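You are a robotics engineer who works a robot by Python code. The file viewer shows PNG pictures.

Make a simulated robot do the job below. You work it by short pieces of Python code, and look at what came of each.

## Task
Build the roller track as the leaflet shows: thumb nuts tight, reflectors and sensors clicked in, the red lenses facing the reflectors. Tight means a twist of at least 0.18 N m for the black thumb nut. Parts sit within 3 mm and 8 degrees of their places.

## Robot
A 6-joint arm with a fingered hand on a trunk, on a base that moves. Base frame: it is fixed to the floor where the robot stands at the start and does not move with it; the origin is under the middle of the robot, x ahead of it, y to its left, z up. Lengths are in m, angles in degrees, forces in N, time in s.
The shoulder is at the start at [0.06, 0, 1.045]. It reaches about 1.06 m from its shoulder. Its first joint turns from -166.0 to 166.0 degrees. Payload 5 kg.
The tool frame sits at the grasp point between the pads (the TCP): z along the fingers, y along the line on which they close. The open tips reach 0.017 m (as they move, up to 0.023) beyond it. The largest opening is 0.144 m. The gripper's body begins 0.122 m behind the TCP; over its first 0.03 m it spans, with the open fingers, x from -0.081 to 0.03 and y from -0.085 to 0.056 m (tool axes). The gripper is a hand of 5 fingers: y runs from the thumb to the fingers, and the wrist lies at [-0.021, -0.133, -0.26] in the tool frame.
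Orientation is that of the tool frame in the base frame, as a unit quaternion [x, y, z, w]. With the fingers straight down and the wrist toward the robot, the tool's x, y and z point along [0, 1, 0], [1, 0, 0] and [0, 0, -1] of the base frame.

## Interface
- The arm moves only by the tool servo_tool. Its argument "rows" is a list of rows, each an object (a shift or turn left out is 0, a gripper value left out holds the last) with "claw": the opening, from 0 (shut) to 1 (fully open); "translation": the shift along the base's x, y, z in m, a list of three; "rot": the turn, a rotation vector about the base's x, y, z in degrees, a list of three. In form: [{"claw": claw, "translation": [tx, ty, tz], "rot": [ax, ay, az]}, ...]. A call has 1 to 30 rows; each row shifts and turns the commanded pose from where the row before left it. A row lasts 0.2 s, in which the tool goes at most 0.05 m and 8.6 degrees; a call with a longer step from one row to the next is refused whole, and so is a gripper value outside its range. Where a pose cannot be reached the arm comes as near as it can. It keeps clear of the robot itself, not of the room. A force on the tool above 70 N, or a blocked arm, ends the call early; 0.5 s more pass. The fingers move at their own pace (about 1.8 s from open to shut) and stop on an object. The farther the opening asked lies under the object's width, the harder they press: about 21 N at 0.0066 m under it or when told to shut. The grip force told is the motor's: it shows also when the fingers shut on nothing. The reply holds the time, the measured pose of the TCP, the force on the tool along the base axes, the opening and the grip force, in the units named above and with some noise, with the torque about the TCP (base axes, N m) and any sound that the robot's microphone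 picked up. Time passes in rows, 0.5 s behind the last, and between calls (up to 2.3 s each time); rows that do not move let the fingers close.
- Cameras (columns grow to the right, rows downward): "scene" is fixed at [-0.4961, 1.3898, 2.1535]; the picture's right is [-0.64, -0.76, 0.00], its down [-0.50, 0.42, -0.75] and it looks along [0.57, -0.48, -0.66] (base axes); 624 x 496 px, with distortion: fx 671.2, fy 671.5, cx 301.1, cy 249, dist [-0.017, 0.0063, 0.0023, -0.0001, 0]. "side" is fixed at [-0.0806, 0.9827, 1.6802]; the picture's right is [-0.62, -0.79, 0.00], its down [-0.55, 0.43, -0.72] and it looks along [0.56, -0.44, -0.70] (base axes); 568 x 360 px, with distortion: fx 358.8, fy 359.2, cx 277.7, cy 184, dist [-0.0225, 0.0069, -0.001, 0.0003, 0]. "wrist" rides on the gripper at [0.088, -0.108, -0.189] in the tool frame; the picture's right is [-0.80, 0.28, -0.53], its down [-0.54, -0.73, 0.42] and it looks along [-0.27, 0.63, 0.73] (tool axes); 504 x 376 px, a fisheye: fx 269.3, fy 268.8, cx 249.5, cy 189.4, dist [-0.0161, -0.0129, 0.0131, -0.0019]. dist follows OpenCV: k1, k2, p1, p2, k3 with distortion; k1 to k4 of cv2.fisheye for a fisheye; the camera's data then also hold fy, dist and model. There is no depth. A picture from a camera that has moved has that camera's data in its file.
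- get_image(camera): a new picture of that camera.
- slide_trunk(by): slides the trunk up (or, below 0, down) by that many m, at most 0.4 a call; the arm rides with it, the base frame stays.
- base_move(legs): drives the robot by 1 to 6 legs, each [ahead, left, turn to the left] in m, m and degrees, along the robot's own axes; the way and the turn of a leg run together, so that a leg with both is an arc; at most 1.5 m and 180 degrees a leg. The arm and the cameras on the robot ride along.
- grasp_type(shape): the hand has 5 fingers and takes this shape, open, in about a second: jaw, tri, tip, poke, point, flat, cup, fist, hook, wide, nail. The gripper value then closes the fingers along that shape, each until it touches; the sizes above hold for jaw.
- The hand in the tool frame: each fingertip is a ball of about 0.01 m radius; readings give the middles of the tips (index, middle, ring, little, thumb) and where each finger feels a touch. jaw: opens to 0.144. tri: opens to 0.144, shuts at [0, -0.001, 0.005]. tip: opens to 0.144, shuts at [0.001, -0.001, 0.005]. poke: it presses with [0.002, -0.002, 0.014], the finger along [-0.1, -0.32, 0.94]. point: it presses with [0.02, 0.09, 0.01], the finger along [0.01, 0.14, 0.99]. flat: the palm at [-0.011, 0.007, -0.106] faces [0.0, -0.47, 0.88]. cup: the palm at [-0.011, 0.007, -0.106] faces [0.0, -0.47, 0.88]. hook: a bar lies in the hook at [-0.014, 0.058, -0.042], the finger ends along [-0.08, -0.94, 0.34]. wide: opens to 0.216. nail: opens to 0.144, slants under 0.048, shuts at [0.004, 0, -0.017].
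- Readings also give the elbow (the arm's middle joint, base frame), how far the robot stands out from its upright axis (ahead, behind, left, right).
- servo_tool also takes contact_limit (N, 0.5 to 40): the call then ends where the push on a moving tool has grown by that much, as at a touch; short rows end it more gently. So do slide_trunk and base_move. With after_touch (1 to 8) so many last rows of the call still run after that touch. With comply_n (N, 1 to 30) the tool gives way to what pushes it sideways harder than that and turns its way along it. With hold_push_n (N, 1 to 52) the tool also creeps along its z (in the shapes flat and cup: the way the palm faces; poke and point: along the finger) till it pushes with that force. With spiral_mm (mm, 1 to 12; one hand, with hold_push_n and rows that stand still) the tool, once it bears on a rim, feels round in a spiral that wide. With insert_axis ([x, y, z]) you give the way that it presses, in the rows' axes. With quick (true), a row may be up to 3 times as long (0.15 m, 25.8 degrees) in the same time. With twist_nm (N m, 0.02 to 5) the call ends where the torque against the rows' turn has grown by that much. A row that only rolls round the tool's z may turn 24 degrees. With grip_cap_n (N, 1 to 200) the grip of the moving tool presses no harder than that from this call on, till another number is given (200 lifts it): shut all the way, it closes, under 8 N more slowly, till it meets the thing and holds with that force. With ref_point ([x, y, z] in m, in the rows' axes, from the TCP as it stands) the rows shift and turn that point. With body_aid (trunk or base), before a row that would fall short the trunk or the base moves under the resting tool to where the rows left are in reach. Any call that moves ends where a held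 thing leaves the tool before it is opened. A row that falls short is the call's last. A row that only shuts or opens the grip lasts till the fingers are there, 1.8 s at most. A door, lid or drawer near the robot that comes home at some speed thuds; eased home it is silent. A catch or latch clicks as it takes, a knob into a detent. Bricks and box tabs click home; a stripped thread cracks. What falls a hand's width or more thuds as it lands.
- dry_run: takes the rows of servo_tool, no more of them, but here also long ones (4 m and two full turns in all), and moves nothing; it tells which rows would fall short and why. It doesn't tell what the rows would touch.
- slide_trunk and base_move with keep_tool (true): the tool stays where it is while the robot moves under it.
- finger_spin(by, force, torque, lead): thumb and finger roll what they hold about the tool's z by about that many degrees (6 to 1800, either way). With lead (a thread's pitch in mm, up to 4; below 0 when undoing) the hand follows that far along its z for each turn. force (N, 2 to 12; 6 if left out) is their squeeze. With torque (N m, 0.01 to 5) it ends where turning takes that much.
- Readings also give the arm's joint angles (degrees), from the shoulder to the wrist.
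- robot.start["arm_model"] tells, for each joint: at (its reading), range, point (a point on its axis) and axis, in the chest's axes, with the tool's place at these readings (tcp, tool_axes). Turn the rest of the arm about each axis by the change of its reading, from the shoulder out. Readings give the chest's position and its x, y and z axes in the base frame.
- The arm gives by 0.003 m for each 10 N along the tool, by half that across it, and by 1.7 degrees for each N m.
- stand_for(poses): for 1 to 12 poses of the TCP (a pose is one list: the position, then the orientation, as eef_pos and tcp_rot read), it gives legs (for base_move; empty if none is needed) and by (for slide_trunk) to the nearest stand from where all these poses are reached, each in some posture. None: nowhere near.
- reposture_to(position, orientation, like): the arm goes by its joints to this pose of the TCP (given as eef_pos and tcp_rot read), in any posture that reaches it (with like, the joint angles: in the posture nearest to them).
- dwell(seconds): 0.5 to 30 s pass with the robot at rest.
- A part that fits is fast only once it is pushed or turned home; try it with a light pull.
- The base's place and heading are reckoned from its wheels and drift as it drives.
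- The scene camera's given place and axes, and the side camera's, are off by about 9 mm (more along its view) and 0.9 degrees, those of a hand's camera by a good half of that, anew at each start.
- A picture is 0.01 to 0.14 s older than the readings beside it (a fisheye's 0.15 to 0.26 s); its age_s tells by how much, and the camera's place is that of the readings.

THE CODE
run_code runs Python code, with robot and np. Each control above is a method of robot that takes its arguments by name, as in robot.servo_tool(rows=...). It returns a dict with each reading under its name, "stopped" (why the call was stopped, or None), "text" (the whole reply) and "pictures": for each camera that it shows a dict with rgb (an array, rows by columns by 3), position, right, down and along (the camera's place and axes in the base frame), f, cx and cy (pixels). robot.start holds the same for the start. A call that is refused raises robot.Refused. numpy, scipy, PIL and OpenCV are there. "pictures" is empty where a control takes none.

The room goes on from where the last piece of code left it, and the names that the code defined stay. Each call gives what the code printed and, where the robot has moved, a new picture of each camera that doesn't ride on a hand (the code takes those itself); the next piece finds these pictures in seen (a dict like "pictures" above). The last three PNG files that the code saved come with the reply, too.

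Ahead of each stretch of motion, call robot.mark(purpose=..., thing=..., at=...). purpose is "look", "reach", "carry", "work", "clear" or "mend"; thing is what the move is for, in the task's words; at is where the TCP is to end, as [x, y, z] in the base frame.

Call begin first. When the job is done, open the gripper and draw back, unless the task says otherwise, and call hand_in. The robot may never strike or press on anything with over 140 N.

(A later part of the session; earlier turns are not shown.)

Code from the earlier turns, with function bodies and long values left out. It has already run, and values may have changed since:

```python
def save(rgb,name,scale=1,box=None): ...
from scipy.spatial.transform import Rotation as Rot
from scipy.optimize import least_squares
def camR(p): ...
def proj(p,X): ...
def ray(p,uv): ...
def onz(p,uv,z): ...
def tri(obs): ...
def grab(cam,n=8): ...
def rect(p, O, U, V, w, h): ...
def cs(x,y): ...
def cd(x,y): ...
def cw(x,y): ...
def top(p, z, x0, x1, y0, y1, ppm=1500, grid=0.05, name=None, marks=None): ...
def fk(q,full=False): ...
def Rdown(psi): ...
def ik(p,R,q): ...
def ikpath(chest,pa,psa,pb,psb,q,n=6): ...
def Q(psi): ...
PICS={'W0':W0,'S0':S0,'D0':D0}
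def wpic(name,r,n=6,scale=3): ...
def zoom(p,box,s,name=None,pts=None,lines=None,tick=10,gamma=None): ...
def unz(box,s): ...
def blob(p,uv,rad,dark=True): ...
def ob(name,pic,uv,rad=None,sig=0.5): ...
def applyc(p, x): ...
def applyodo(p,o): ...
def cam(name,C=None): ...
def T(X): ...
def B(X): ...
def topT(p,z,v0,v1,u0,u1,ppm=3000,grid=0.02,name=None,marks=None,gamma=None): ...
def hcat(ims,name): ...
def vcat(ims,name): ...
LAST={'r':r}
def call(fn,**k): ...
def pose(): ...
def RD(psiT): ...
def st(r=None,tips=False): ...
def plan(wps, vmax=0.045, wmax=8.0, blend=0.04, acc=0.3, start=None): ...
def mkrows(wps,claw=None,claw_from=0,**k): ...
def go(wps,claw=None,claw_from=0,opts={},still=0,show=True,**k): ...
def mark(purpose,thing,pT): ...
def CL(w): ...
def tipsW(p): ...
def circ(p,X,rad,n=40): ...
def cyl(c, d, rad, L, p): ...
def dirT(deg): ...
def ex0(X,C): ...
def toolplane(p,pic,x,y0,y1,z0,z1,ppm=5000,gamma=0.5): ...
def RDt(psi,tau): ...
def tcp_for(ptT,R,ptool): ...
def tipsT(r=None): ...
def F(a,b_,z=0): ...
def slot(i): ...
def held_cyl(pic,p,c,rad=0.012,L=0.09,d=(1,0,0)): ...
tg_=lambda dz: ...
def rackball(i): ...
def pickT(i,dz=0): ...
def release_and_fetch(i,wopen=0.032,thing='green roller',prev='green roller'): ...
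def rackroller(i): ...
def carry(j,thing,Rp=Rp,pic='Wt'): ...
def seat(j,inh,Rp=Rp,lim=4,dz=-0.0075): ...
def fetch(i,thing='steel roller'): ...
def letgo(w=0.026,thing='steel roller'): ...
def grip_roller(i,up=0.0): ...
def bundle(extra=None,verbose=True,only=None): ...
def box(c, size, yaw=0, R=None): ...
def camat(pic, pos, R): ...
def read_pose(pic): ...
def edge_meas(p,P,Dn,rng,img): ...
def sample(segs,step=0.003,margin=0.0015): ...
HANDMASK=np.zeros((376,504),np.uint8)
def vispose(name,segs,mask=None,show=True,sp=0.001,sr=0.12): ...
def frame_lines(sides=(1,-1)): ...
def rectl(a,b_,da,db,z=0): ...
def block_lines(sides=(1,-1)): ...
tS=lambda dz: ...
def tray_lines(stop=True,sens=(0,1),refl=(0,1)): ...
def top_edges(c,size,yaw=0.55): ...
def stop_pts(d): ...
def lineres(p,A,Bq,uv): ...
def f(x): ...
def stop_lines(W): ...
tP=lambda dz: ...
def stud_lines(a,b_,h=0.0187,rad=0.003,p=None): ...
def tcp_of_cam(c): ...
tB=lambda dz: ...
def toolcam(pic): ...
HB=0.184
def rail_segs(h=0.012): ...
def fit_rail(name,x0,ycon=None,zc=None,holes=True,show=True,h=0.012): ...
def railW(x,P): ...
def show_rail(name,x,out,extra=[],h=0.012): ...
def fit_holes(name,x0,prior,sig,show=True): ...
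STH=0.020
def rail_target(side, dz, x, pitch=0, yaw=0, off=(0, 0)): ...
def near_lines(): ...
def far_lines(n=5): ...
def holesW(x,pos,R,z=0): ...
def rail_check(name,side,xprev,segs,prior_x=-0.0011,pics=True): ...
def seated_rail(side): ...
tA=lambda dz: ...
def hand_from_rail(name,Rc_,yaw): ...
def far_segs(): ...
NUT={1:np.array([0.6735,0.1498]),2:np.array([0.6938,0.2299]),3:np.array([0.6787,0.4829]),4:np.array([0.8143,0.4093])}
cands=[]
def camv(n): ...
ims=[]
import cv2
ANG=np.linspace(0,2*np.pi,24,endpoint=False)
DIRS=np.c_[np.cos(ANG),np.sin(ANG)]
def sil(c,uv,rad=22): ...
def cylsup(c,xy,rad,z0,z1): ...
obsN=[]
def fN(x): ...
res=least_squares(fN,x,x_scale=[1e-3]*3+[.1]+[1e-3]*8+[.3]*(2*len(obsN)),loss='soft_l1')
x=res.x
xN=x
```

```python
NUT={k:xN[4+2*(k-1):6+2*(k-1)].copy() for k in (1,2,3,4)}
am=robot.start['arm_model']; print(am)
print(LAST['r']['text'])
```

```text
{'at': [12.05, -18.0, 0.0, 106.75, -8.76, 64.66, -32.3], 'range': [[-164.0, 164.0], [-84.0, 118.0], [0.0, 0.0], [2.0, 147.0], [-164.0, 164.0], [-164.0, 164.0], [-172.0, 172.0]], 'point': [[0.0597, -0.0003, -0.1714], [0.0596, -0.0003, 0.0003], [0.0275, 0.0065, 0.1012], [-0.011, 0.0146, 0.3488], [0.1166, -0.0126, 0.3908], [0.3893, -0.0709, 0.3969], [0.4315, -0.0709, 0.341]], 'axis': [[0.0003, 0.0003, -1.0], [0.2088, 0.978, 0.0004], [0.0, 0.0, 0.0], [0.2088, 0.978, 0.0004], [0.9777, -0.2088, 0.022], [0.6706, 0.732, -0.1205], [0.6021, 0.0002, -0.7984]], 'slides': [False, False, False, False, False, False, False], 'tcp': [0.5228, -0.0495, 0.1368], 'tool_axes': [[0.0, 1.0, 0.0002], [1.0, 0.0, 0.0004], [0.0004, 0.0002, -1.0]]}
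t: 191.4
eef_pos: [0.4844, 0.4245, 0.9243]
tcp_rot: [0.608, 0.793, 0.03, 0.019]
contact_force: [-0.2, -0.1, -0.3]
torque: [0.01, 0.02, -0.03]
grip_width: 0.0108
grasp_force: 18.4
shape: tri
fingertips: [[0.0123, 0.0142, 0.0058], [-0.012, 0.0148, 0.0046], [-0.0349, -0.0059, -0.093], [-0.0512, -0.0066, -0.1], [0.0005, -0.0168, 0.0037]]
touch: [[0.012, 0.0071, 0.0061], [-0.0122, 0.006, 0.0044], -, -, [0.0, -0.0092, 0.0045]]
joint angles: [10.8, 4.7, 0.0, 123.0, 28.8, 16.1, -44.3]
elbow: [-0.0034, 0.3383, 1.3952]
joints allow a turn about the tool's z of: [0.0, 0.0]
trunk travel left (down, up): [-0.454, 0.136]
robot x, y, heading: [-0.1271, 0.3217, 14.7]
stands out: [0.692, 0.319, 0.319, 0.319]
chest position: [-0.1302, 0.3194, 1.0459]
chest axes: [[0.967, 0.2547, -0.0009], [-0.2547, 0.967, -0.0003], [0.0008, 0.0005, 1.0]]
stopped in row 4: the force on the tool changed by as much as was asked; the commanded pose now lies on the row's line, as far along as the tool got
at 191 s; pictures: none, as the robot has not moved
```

```python
AM={k:np.array(v,float) for k,v in am.items()}
def fk(q,dz=0,r=None,pts=False):
    r=r or LAST['r']; C=np.array(r['chest axes']).T; c0=np.array(r['chest position'])+[0,0,dz]
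    Rm=Rot.identity(); t=np.zeros(3); P=[]
    for i in range(7):
        P.append(c0+C@(Rm.apply(AM['point'][i])+t))
        if i==2: continue
        Ri=Rot.from_rotvec(AM['axis'][i]/np.linalg.norm(AM['axis'][i])*np.radians(q[i]-AM['at'][i]))
        ti=AM['point'][i]-Ri.apply(AM['point'][i]); t=Rm.apply(ti)+t; Rm=Rm*Ri
    p=c0+C@(Rm.apply(AM['tcp'])+t); R=Rot.from_matrix(C)*Rm*Rot.from_matrix(AM['tool_axes'].T)
    return (p,R,np.array(P)) if pts else (p,R)
def ik(pT,R,q0,dz=0):
    idx=[0,1,3,4,5,6]
    def f(y):
        q=np.zeros(7); q[idx]=y; p,RR=fk(q,dz); return np.r_[(p-B(pT))*100,(RR*R.inv()).as_rotvec()*20]
    res=least_squares(f,np.array(q0,float)[idx]); q=np.zeros(7); q[idx]=res.x; return q,np.abs(res.fun).max()
q=LAST['r']['joint angles']; print(T(fk(q)[0]),T(pose()[0]))
jobs=[('nut3',(*NUT[3],0.855),0),('nut4',(*NUT[4],0.855),0),('nut2',(*NUT[2],0.855),-30),('nut2',(*NUT[2],0.855),-70),('nut1',(*NUT[1],0.855),-30),('nut1',(*NUT[1],0.855),-70),
 ('FL',F(.056,HB,.03),0),('FL',F(.056,HB,.03),20),('NL',F(-.056,HB,.03),0),('NL',F(-.056,HB,.03),20),('FR',F(.056,-HB,.03),25),('FR',F(.056,-HB,.03),0),('NR',F(-.056,-HB,.03),-25),('NR',F(-.056,-HB,.03),-50),
 ('tray',(0.627,-0.081,0.89),0),('S1',F(.079,.09,.04),0),('S2',F(.079,-.11,.04),0),('R1',F(-.079,.09,.04),0),('R2',F(-.079,-.11,.04),0)]
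for dz in (0,-0.1,-0.18):
    print('dz',dz)
    for n,p,psi in jobs:
        qq,e=ik(np.array(p),RD(psi),[0,10,0,110,0,45,-30],dz); print('  ',n,psi,np.round(qq).tolist(),round(e,3))
```

```text
[0.5768 0.2847 0.9253] [0.5778 0.2847 0.9243]
dz 0
   nut3 0 [-13.0, 27.0, 0.0, 101.0, -33.0, 19.0, 32.0] 0.0
   nut4 0 [-4.0, 46.0, 0.0, 71.0, -13.0, 31.0, 0.0] 0.0
   nut2 -30 [6.0, 29.0, 0.0, 99.0, -46.0, 26.0, 50.0] 0.0
   nut2 -70 [-1.0, 37.0, 0.0, 86.0, -62.0, 62.0, 81.0] 0.0
   nut1 -30 [15.0, 28.0, 0.0, 100.0, -35.0, 21.0, 35.0] 0.0
   nut1 -70 [7.0, 35.0, 0.0, 89.0, -61.0, 55.0, 78.0] 0.0
   FL 0 [-14.0, 7.0, 0.0, 118.0, -30.0, 24.0, 28.0] 0.0
   FL 20 [-8.0, 8.0, 0.0, 117.0, 16.0, 23.0, -36.0] 0.0
   NL 0 [-19.0, -10.0, 0.0, 136.0, -38.0, 24.0, 39.0] 0.0
   NL 20 [-10.0, -9.0, 0.0, 136.0, 14.0, 21.0, -32.0] 0.0
   FR 25 [35.0, 23.0, 0.0, 96.0, 28.0, 58.0, -101.0] 0.0
   FR 0 [31.0, 16.0, 0.0, 106.0, 29.0, 36.0, -69.0] 0.0
   NR -25 [32.0, -2.0, 0.0, 128.0, 10.0, 20.0, -26.0] 0.0
   NR -50 [24.0, -2.0, 0.0, 128.0, -47.0, 29.0, 51.0] 0.0
   tray 0 [43.0, 41.0, 0.0, 73.0, 24.0, 50.0, -79.0] 0.0
   S1 0 [-2.0, 8.0, 0.0, 115.0, -8.0, 23.0, -2.0] 0.0
   S2 0 [22.0, 13.0, 0.0, 108.0, 23.0, 31.0, -54.0] 0.0
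   R1 0 [-2.0, -18.0, 0.0, 141.0, -9.0, 22.0, -1.0] 0.0
   R2 0 [33.0, -8.0, 0.0, 132.0, 33.0, 34.0, -74.0] 0.0
dz -0.1
   nut3 0 [-13.0, 20.0, 0.0, 97.0, -25.0, 32.0, 17.0] 0.0
   nut4 0 [-4.0, 41.0, 0.0, 65.0, -15.0, 43.0, -5.0] 0.0
   nut2 -30 [6.0, 22.0, 0.0, 94.0, -36.0, 37.0, 33.0] 0.0
   nut2 -70 [-1.0, 31.0, 0.0, 81.0, -60.0, 72.0, 68.0] 0.0
   nut1 -30 [15.0, 21.0, 0.0, 95.0, -27.0, 34.0, 20.0] 0.0
   nut1 -70 [7.0, 28.0, 0.0, 85.0, -58.0, 65.0, 65.0] 0.0
   FL 0 [-14.0, 0.0, 0.0, 110.0, -25.0, 39.0, 14.0] 0.0
   FL 20 [-8.0, 2.0, 0.0, 109.0, 3.0, 39.0, -31.0] 0.0
   NL 0 [-19.0, -17.0, 0.0, 128.0, -30.0, 41.0, 20.0] 0.0
   NL 20 [-10.0, -16.0, 0.0, 127.0, 1.0, 39.0, -27.0] 0.0
   FR 25 [35.0, 18.0, 0.0, 88.0, 19.0, 69.0, -95.0] 0.0
   FR 0 [31.0, 11.0, 0.0, 98.0, 15.0, 49.0, -60.0] 0.0
   NR -25 [32.0, -9.0, 0.0, 120.0, -1.0, 37.0, -23.0] 0.0
   NR -50 [24.0, -9.0, 0.0, 120.0, -37.0, 44.0, 31.0] 0.0
   tray 0 [43.0, 37.0, 0.0, 66.0, 15.0, 61.0, -73.0] 0.0
   S1 0 [-2.0, 2.0, 0.0, 107.0, -12.0, 39.0, -8.0] 0.0
   S2 0 [22.0, 8.0, 0.0, 100.0, 10.0, 45.0, -47.0] 0.0
   R1 0 [-2.0, -24.0, 0.0, 132.0, -13.0, 41.0, -8.0] 0.0
   R2 0 [33.0, -14.0, 0.0, 124.0, 16.0, 49.0, -63.0] 0.0
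dz -0.18
   nut3 0 [-13.0, 16.0, 0.0, 90.0, -24.0, 44.0, 9.0] 0.0
   nut4 0 [-4.0, 39.0, 0.0, 56.0, -18.0, 56.0, -9.0] 0.0
   nut2 -30 [6.0, 18.0, 0.0, 87.0, -34.0, 48.0, 23.0] 0.0
   nut2 -70 [-1.0, 28.0, 0.0, 73.0, -61.0, 82.0, 58.0] 0.0
   nut1 -30 [15.0, 18.0, 0.0, 88.0, -26.0, 45.0, 11.0] 0.0
   nut1 -70 [7.0, 25.0, 0.0, 78.0, -58.0, 75.0, 55.0] 0.0
   FL 0 [-14.0, -2.0, 0.0, 102.0, -26.0, 52.0, 6.0] 0.0
   FL 20 [-8.0, -1.0, 0.0, 100.0, -3.0, 52.0, -31.0] 0.0
   NL 0 [-19.0, -19.0, 0.0, 118.0, -29.0, 54.0, 11.0] 0.0
   NL 20 [-10.0, -19.0, 0.0, 117.0, -5.0, 52.0, -28.0] 0.0
   FR 25 [35.0, 17.0, 0.0, 79.0, 12.0, 80.0, -92.0] 0.0
   FR 0 [31.0, 9.0, 0.0, 89.0, 7.0, 60.0, -57.0] 0.0
   NR -25 [32.0, -11.0, 0.0, 111.0, -7.0, 51.0, -24.0] 0.0
   NR -50 [24.0, -11.0, 0.0, 111.0, -36.0, 56.0, 21.0] 0.0
   tray 0 [43.0, 36.0, 0.0, 56.0, 8.0, 73.0, -71.0] 0.0
   S1 0 [-2.0, -0.0, 0.0, 98.0, -15.0, 52.0, -12.0] 0.0
   S2 0 [22.0, 6.0, 0.0, 91.0, 2.0, 57.0, -46.0] 0.0
   R1 0 [-2.0, -26.0, 0.0, 122.0, -16.0, 55.0, -12.0] 0.0
   R2 0 [33.0, -16.0, 0.0, 114.0, 8.0, 61.0, -59.0] 0.0
at 191 s; pictures: none, as the robot has not moved
```

```python
p0=T(pose()[0])
mark('clear','second yellow rail',p0+[0,0,0.04])
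r=call('servo_tool',rows=[{'claw':CL(0.024)}]); st(r)
mark('reach','thumb nut 1',[*NUT[3],0.851])
r=go([(p0+[0,0,0.05],None),((0.66,0.44,0.995),RD(0)),((NUT[3][0]+0.002,NUT[3][1],0.995),RD(0))],vmax=0.04,acc=0.3)
r=call('grasp_type',shape='tip'); st(r,tips=True)
q=wpic('W41',r)
```

```text
t 192.9 T [0.5775 0.2865 0.9234] psi 0.03 zax [4.05 0.37] F [ 0.3 -0.9  0. ] M [0.005 0.019 0.03 ] w 0.0235 gf 0.0 stop None
    | mean force: [0.44, -0.33, -0.21]
    | joints allow a turn about the tool's z of: [0.0, 0.0]
t 196.1 T [0.6799 0.4816 0.9966] psi 0.11 zax [ 0.07 -0.09] F [-0.4  0.5  0.3] M [-0.007  0.012 -0.04 ] w 0.0233 gf 0.1 stop None
    | joints allow a turn about the tool's z of: [100.0, -110.0]
t 197.0 T [0.6799 0.4818 0.9966] psi 0.11 zax [ 0.07 -0.09] F [-0.5  0.2 -0.9] M [-0.037 -0.021  0.   ] w 0.144 gf 0.1 stop None
    tips [[0.0012, 0.0817, 0.0038], [-0.0126, -0.005, -0.0649], [-0.0352, -0.0106, -0.0797], [-0.0518, -0.0115, -0.0872], [-0.001, -0.0819, 0.0022]] q [-12.8, 17.8, 0.0, 93.5, -23.8, 38.3, 11.9]
at 197 s; pictures: scene, side, W41.png
```

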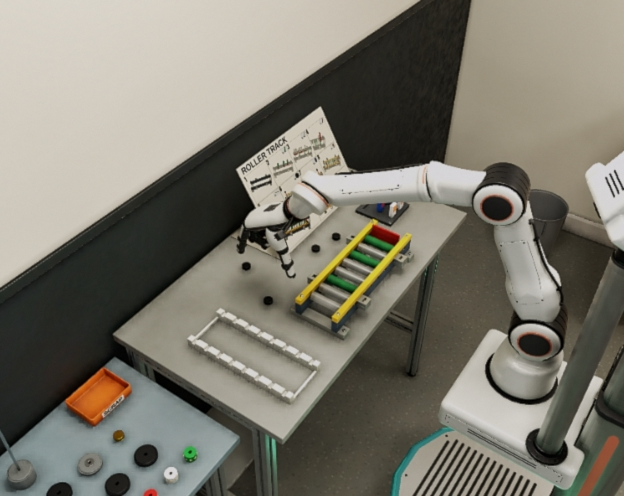

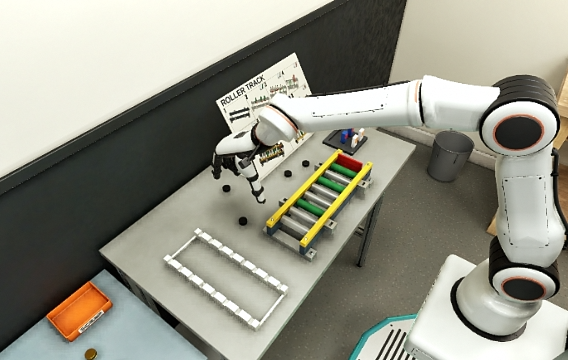

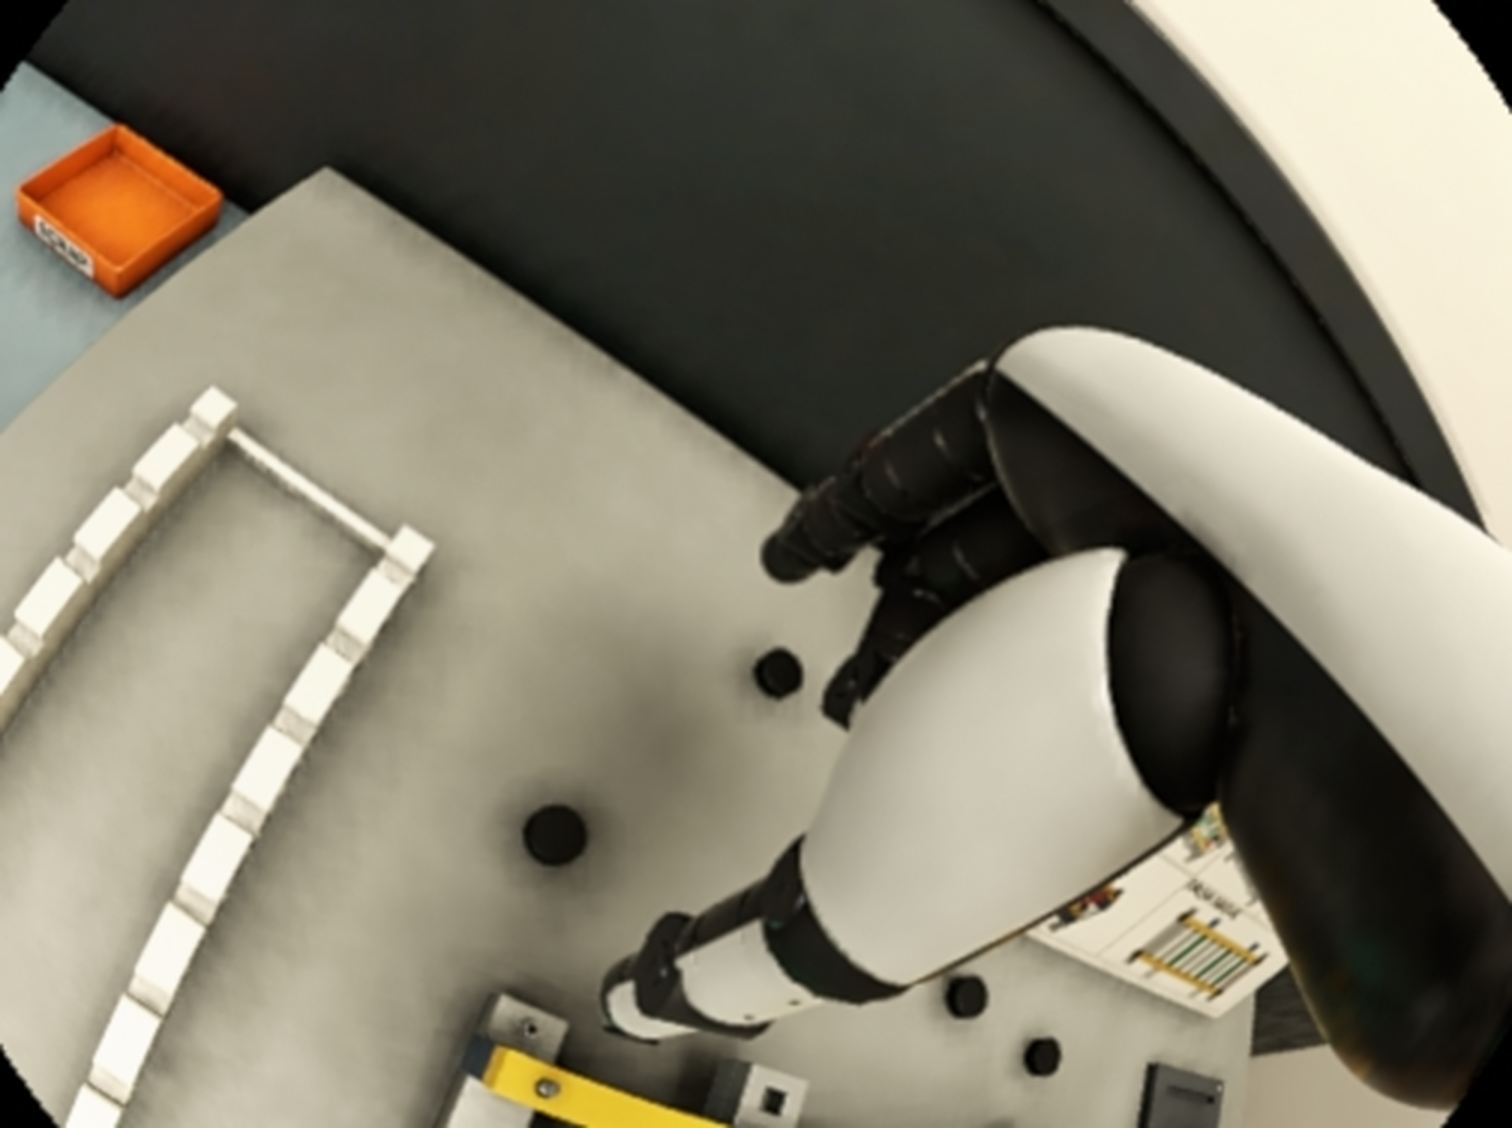

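```python
PICS['St']=grab('scene',16);PICS['Dt']=grab('side',16)
ims=[]
for n,s in (('St',6),('Dt',7)):
    c=cam(n); uv=proj(c,B([F(0,0,0)]))[0].astype(int); w=66 if n=='St' else 60
    ims.append(zoom(c,(uv[0]-w,uv[1]-w,uv[0]+w,uv[1]+w),s,lines=seated_rail(1)+seated_rail(-1),gamma=.8))
hcat(ims,'a.png')
c=cam('W41'); zoom(c,(140,320,290,376),10,'b.png',lines=seated_rail(1)+stud_lines(0.056,HB,STH,p=c)+block_lines((1,))[:2],gamma=.8)
```

```text
at 197 s; pictures: a.png, b.png
```

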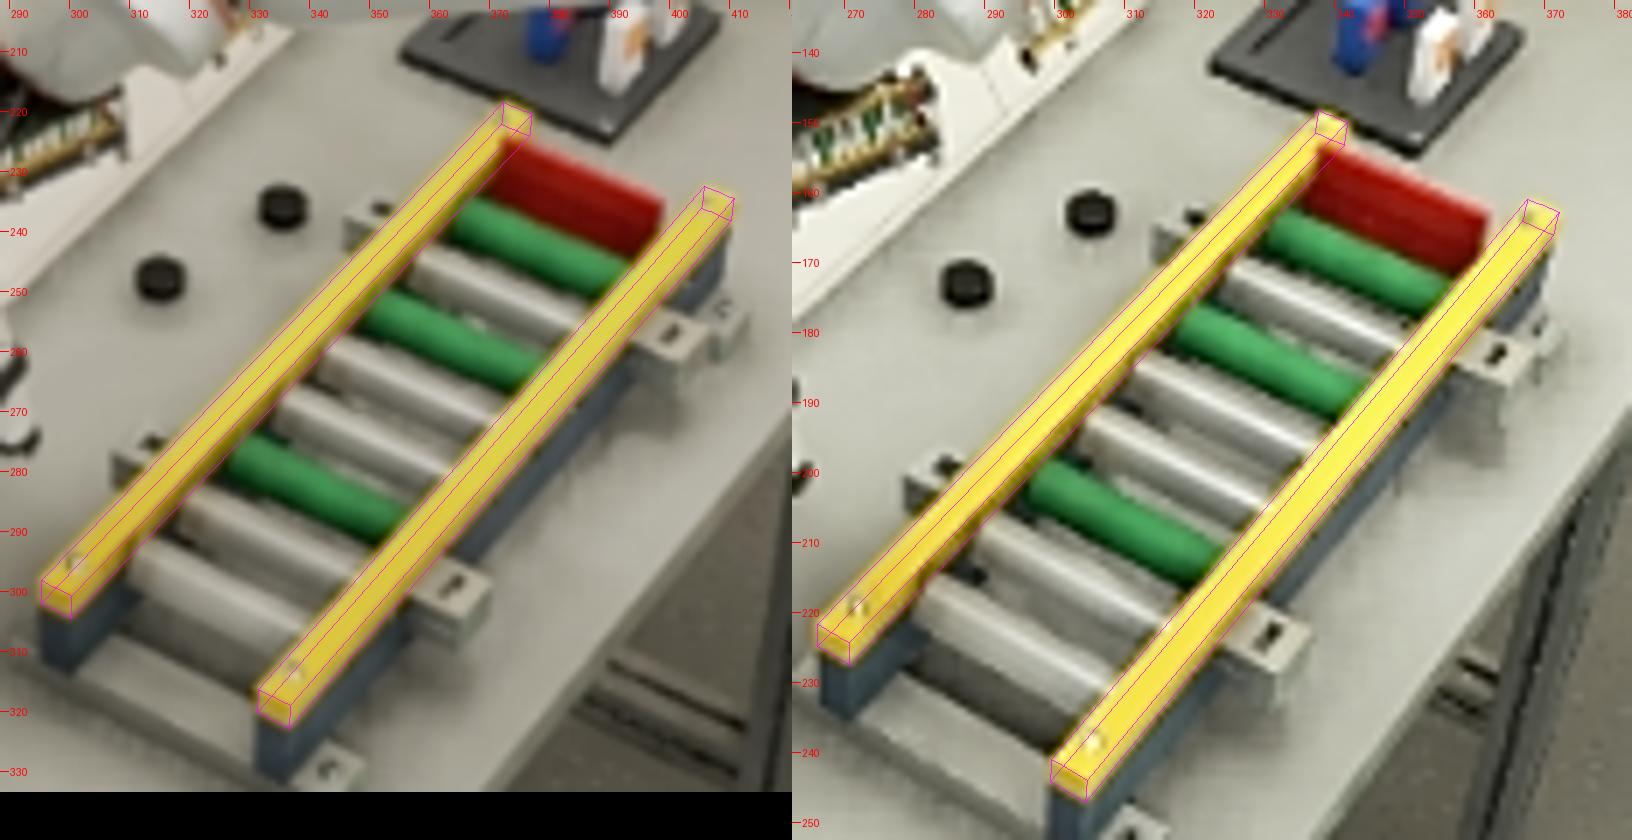

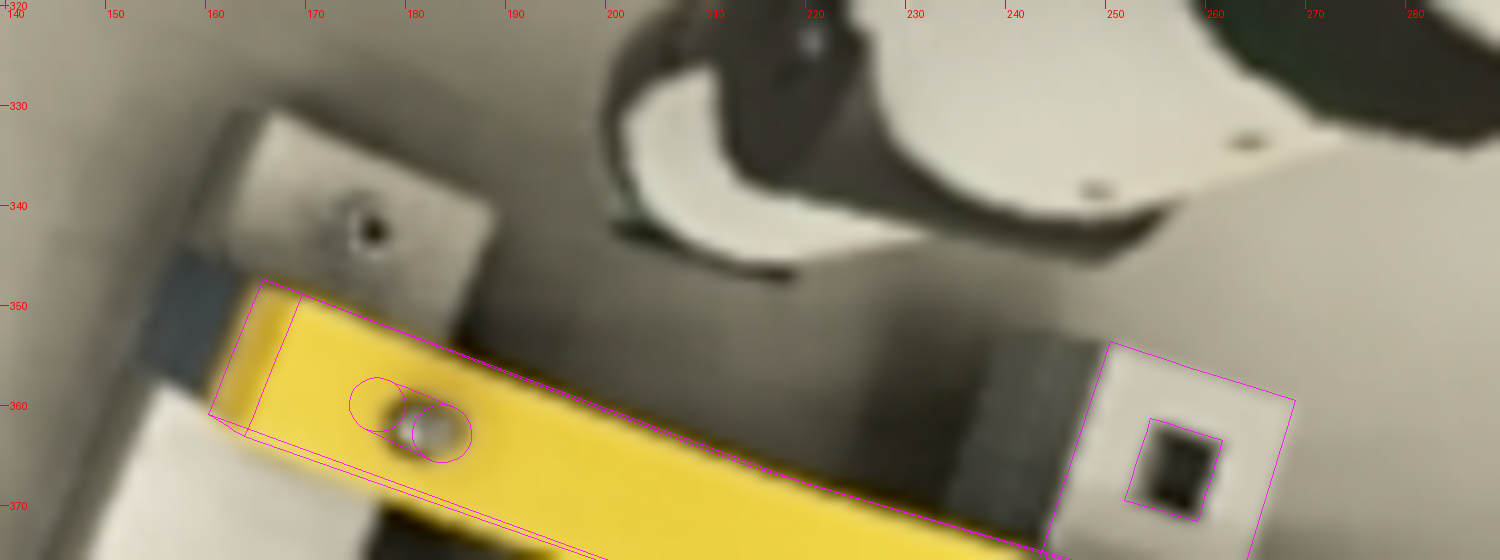

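```python
r=go([((NUT[3][0],NUT[3][1],0.972),RD(0))],claw=CL(0.038),vmax=0.005,acc=0.5)
print(r['fingertips'],r['grip_width'])
r=call('slide_trunk',by=-0.09); st(r,tips=True)
q=wpic('W42',r)
```

```text
t 198.7 T [0.6785 0.4822 0.9715] psi 0.11 zax [ 0.07 -0.09] F [-0.8  0.8 -0.1] M [-0.013 -0.048 -0.02 ] w 0.0467 gf 0.1 stop None
    | joints allow a turn about the tool's z of: [110.0, 0.0]
[[0.0005, 0.0312, 0.006], [-0.0121, -0.0054, -0.0668], [-0.0352, -0.0106, -0.0797], [-0.0518, -0.0115, -0.0872], [-0.0002, -0.037, 0.004]] 0.0467
t 200.4 T [0.6797 0.4824 0.8819] psi 0.11 zax [ 0.07 -0.09] F [-0.6 -0.5 -0.4] M [-0.026  0.017 -0.04 ] w 0.0374 gf 0.1 stop None
    tips [[-0.0007, 0.0285, 0.0058], [-0.012, -0.0048, -0.0675], [-0.0352, -0.0106, -0.0797], [-0.0514, -0.0124, -0.0879], [0.0001, -0.0303, 0.0038]] q [-12.8, 18.8, 0.0, 95.6, -24.1, 34.7, 14.5]
at 200 s; pictures: scene, side, W42.png
```

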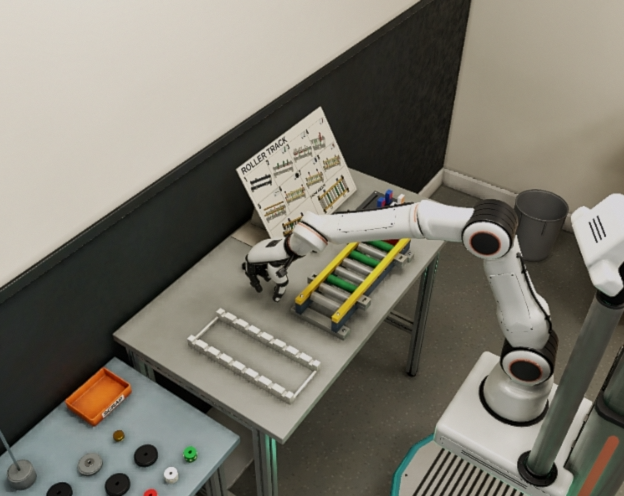

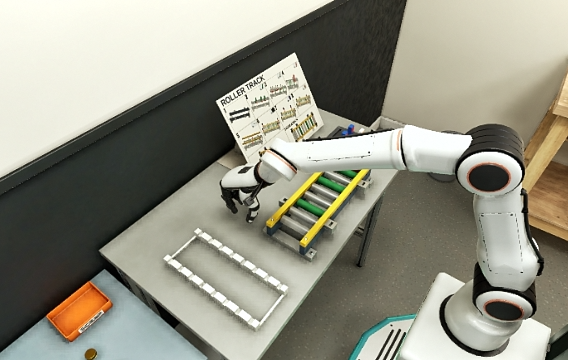

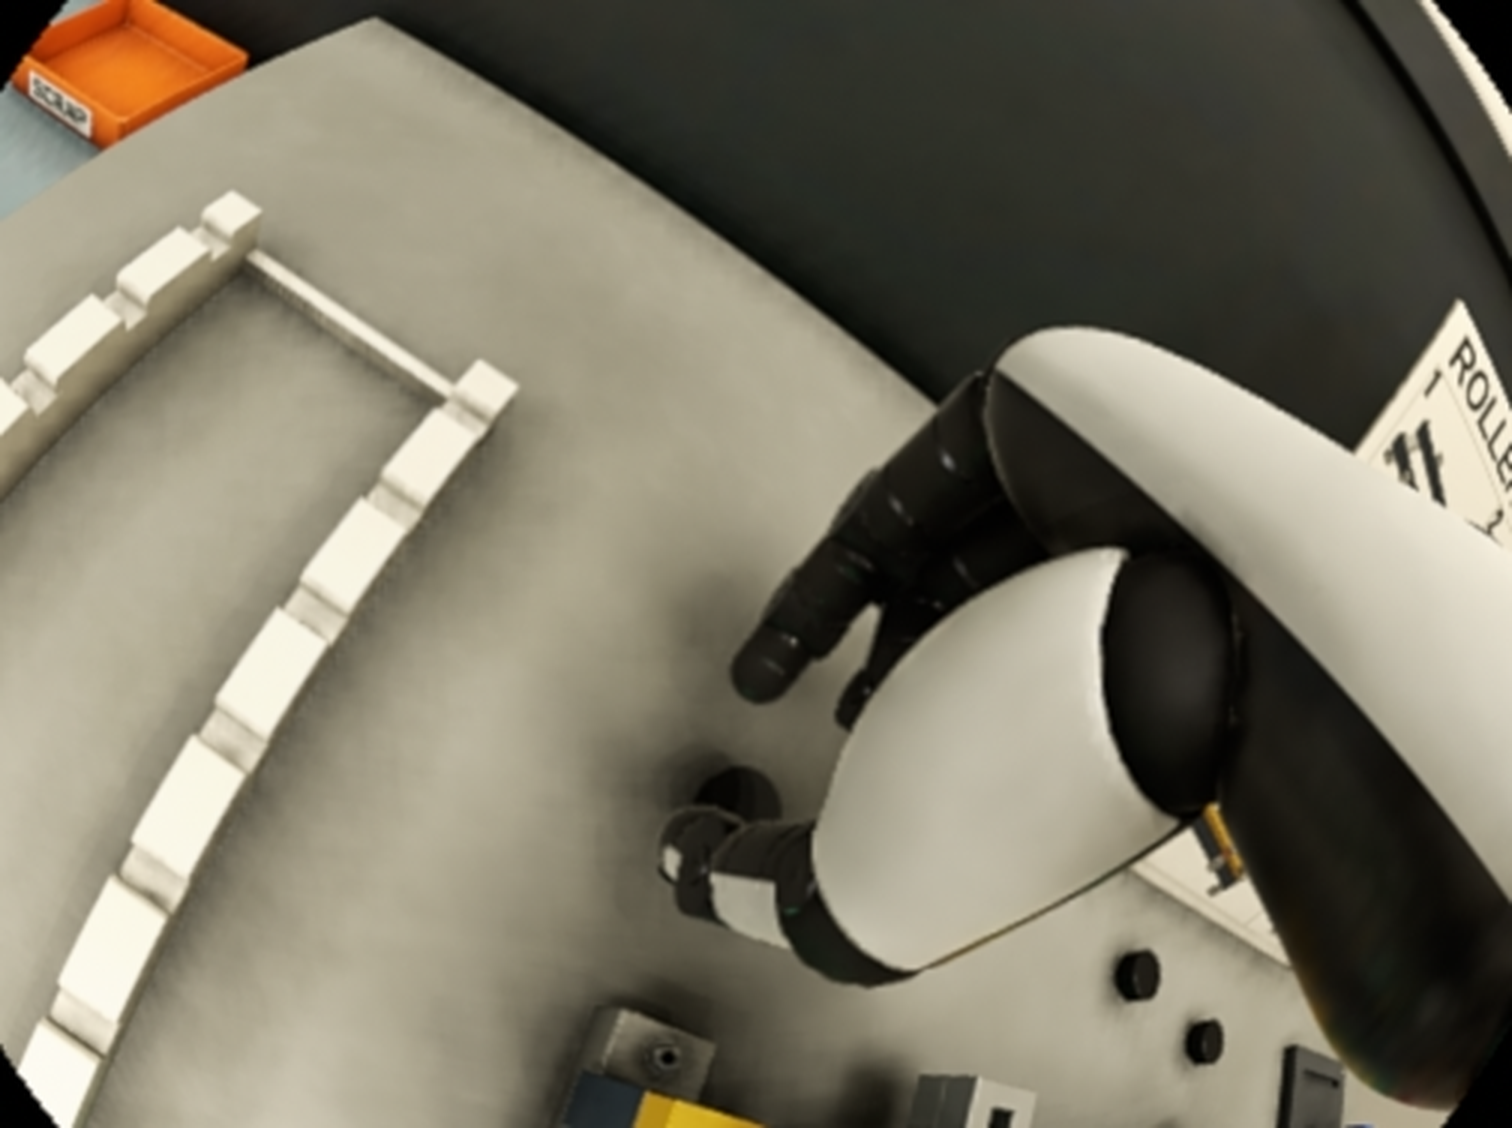

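```python
def nut_lines(xy,z0,c,h=0.0135,rad=0.0129): return cyl([xy[0],xy[1],z0+h/2],[0,0,1],rad,h,c)
segs=[seated_rail(1)[k] for k in range(12)]
c=cam('W42')
zoom(c,(200,230,290,310),12,'a.png',lines=nut_lines(NUT[3],0.8396,c),gamma=.5)
r=go([((NUT[3][0]+0.0007,NUT[3][1],0.862),RD(0)),((NUT[3][0]+0.0007,NUT[3][1],0.850),RD(0))],vmax=[0.005,0.0015],acc=1,blend=0,opts=dict(contact_limit=2))
st(r,tips=True)
q=wpic('W43',r)
c=cam('W43'); zoom(c,(200,200,310,310),10,'b.png',lines=nut_lines(NUT[3],0.8396,c),gamma=.5)
```

```text
t 202.8 T [0.6777 0.482  0.8577] psi 0.11 zax [ 0.07 -0.09] F [-0.9 -0.5  0.9] M [-0.024 -0.014  0.01 ] w 0.039 gf 0.0 stop stopped in row 9: the force on the tool changed by as much as was asked; the commanded pose now lies on the row's line, as far along as the tool got
    | touch: [[0.0049, 0.0297, 0.0183], -, -, -, -]
    | joints allow a turn about the tool's z of: [110.0, 0.0]
    | stopped in row 9: the force on the tool changed by as much as was asked; the commanded pose now lies on the row's line, as far along as the tool got
t 202.8 T [0.6777 0.482  0.8577] psi 0.11 zax [ 0.07 -0.09] F [-0.9 -0.5  0.9] M [-0.024 -0.014  0.01 ] w 0.039 gf 0.0 stop stopped in row 9: the force on the tool changed by as much as was asked; the commanded pose now lies on the row's line, as far along as the tool got
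    | touch: [[0.0049, 0.0297, 0.0183], -, -, -, -]
    | joints allow a turn about the tool's z of: [110.0, 0.0]
    | stopped in row 9: the force on the tool changed by as much as was asked; the commanded pose now lies on the row's line, as far along as the tool got
    tips [[-0.0005, 0.0284, 0.0048], [-0.012, -0.0048, -0.0675], [-0.0352, -0.0106, -0.0797], [-0.0514, -0.0124, -0.0879], [0.0001, -0.0303, 0.0038]] q [-12.9, 20.1, 0.0, 97.4, -24.9, 31.3, 17.3]
at 203 s; pictures: scene, side, a.png, W43.png, b.png
```

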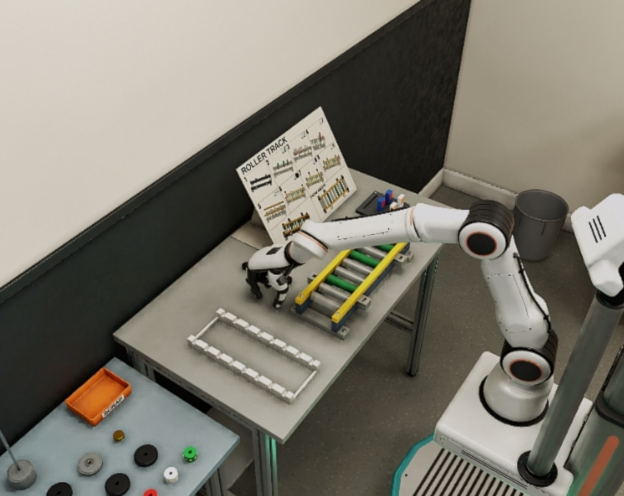

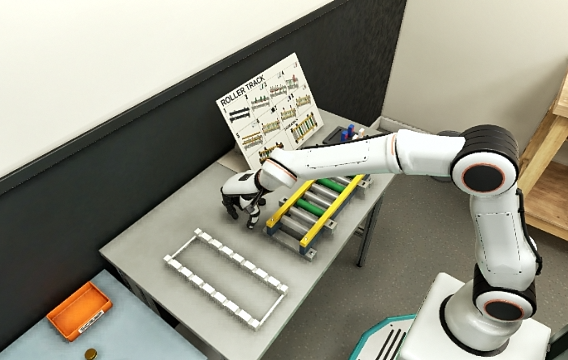

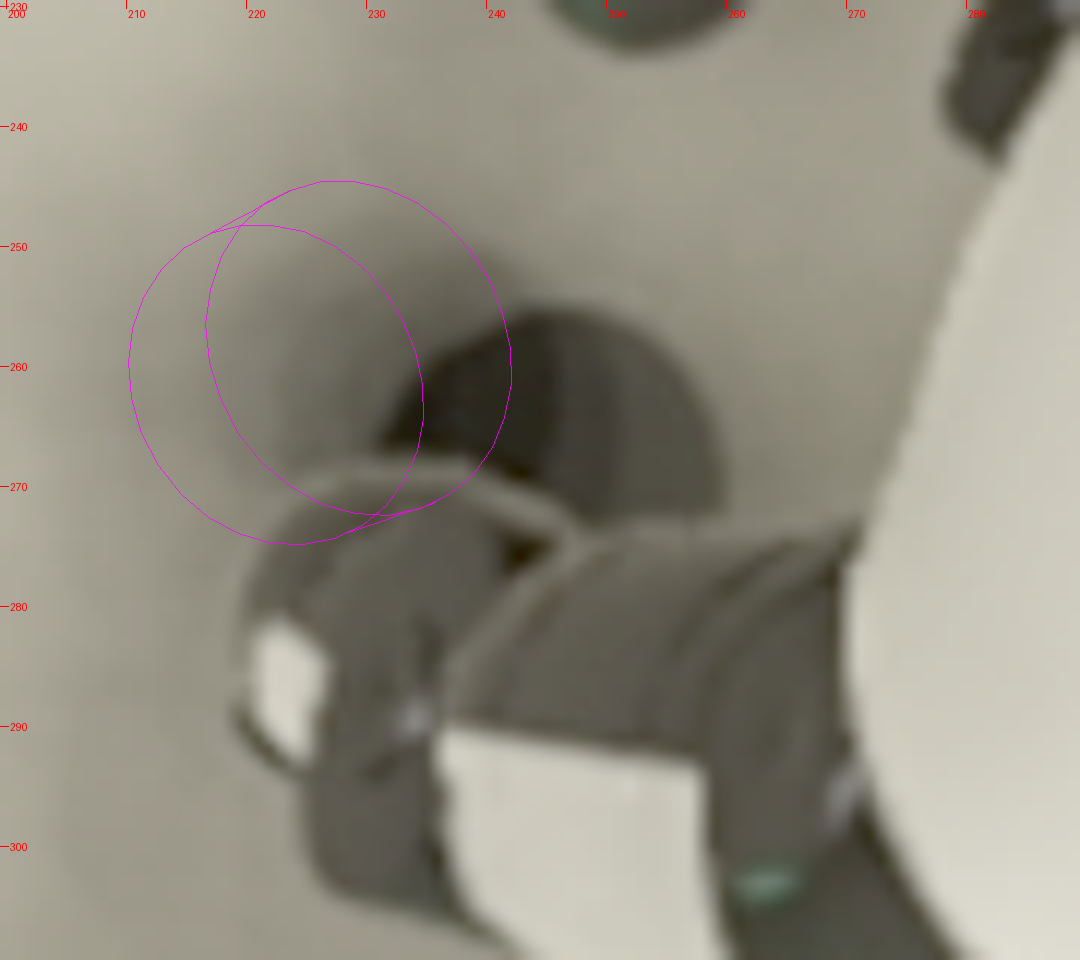

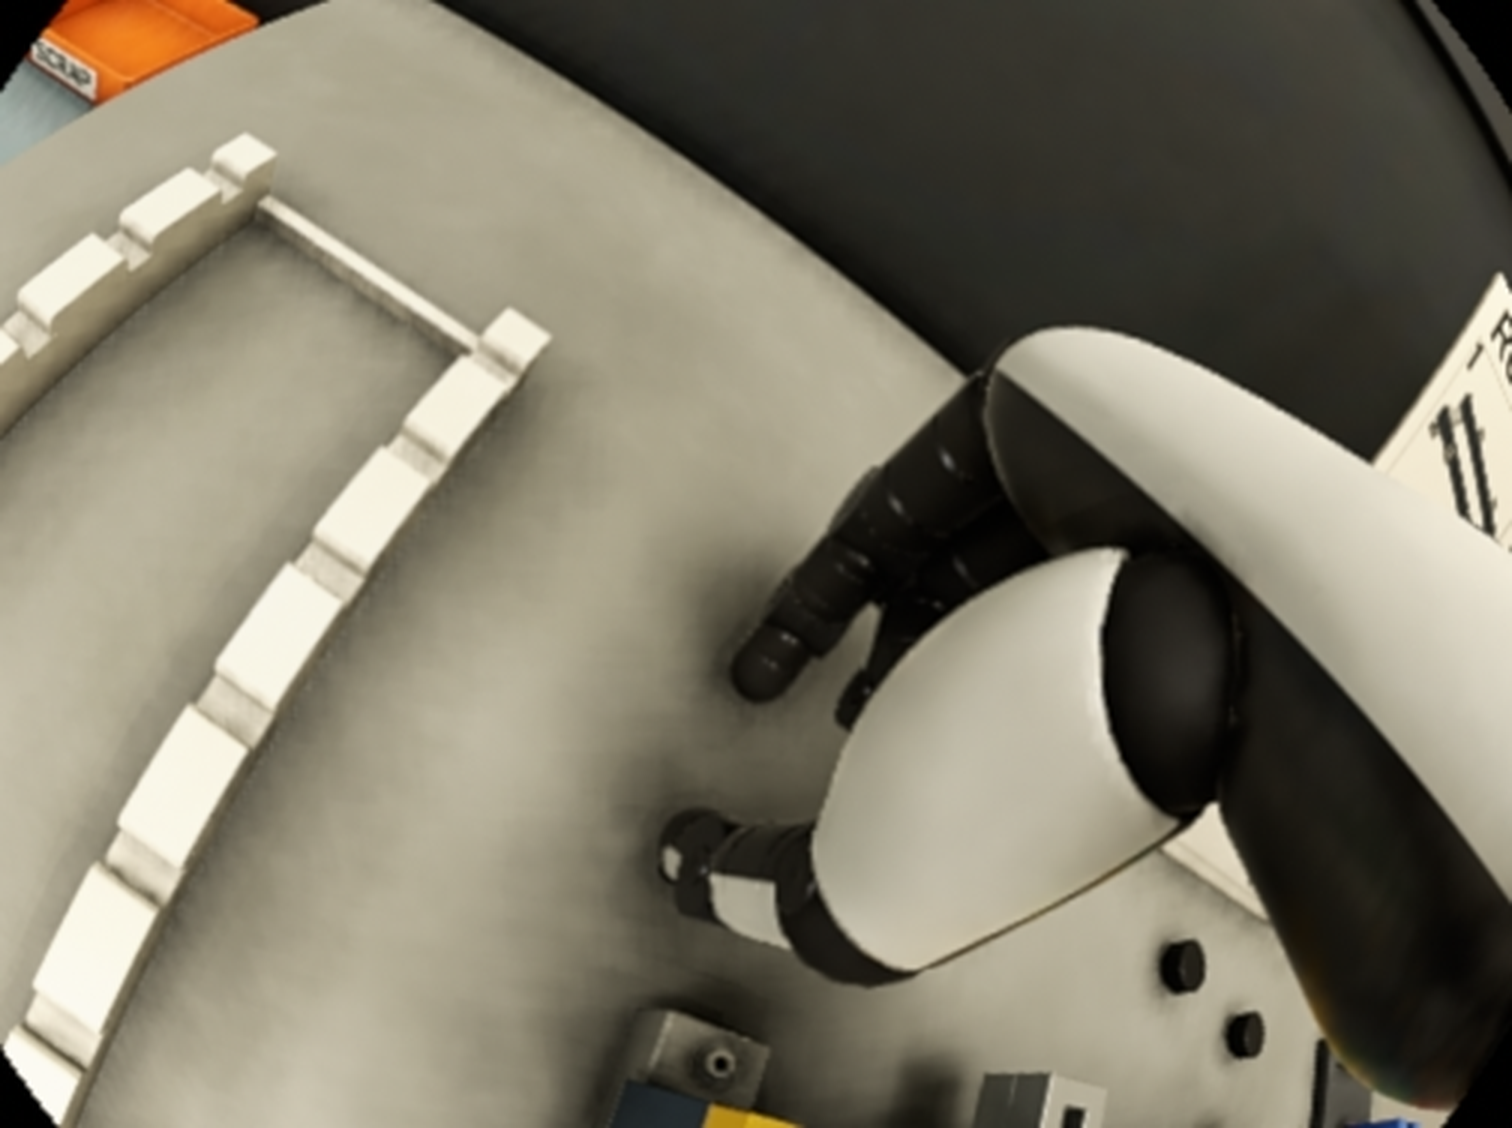

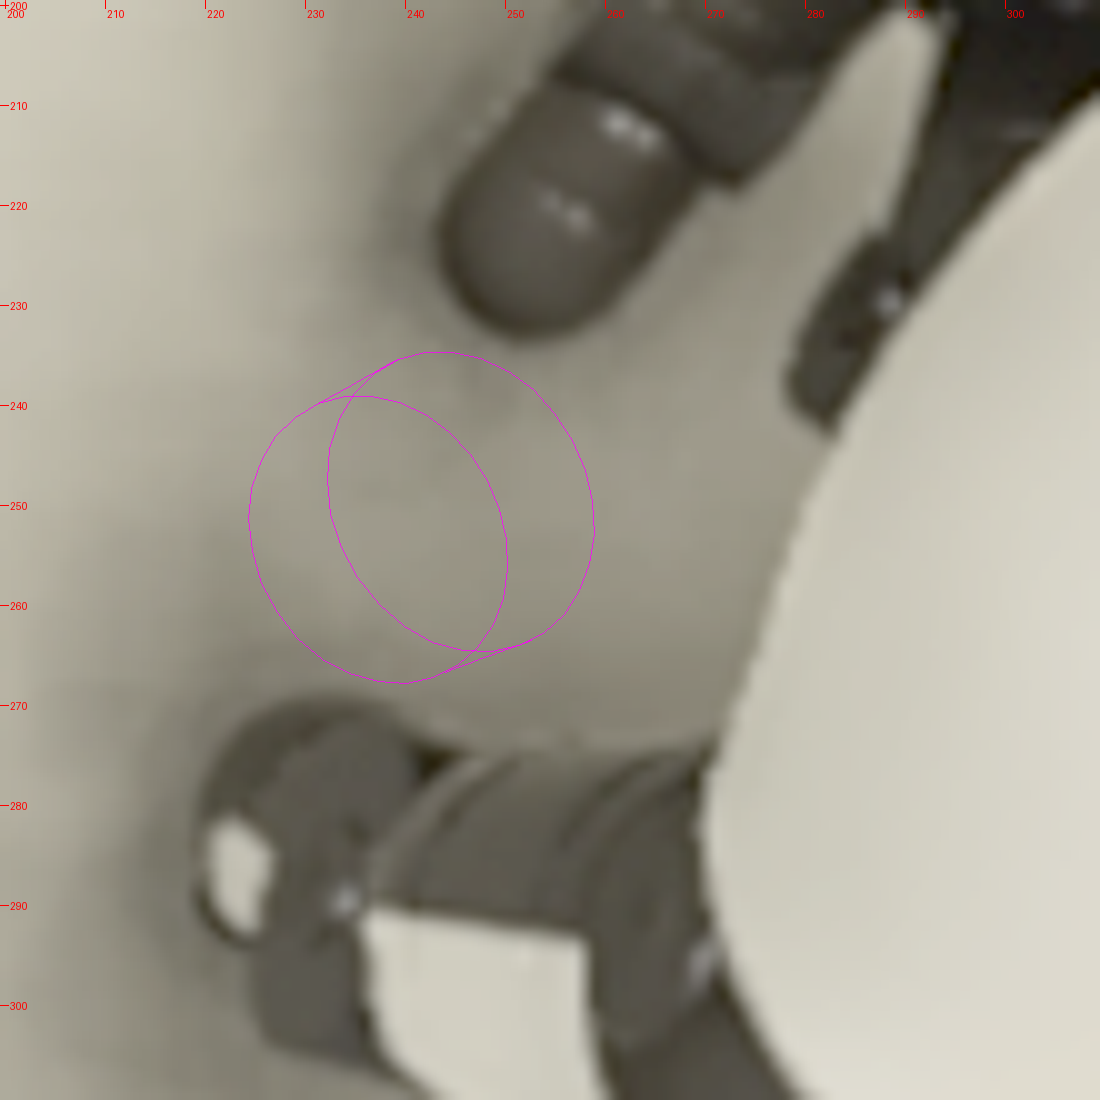

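```python
ims=[]
for n in ('W40','W41','W42'):
    c=cam(n); uv=proj(c,[B([*NUT[3],0.847])])[0].astype(int)
    ims.append(zoom(c,(uv[0]-35,uv[1]-35,uv[0]+40,uv[1]+35),7,lines=nut_lines(NUT[3],0.8396,c),gamma=.5))
hcat(ims,'a.png')
PICS['S43']=grab('scene',16);PICS['D43']=grab('side',16)
ims=[]
for n,s in (('S43',9),('D43',9)):
    c=cam(n); uv=proj(c,[B([*NUT[3],0.847])])[0].astype(int); w=45
    ims.append(zoom(c,(uv[0]-w,uv[1]-w,uv[0]+w,uv[1]+w),s,lines=nut_lines(NUT[3],0.8396,c),gamma=.6))
hcat(ims,'b.png')
```

```text
at 203 s; pictures: a.png, b.png
```

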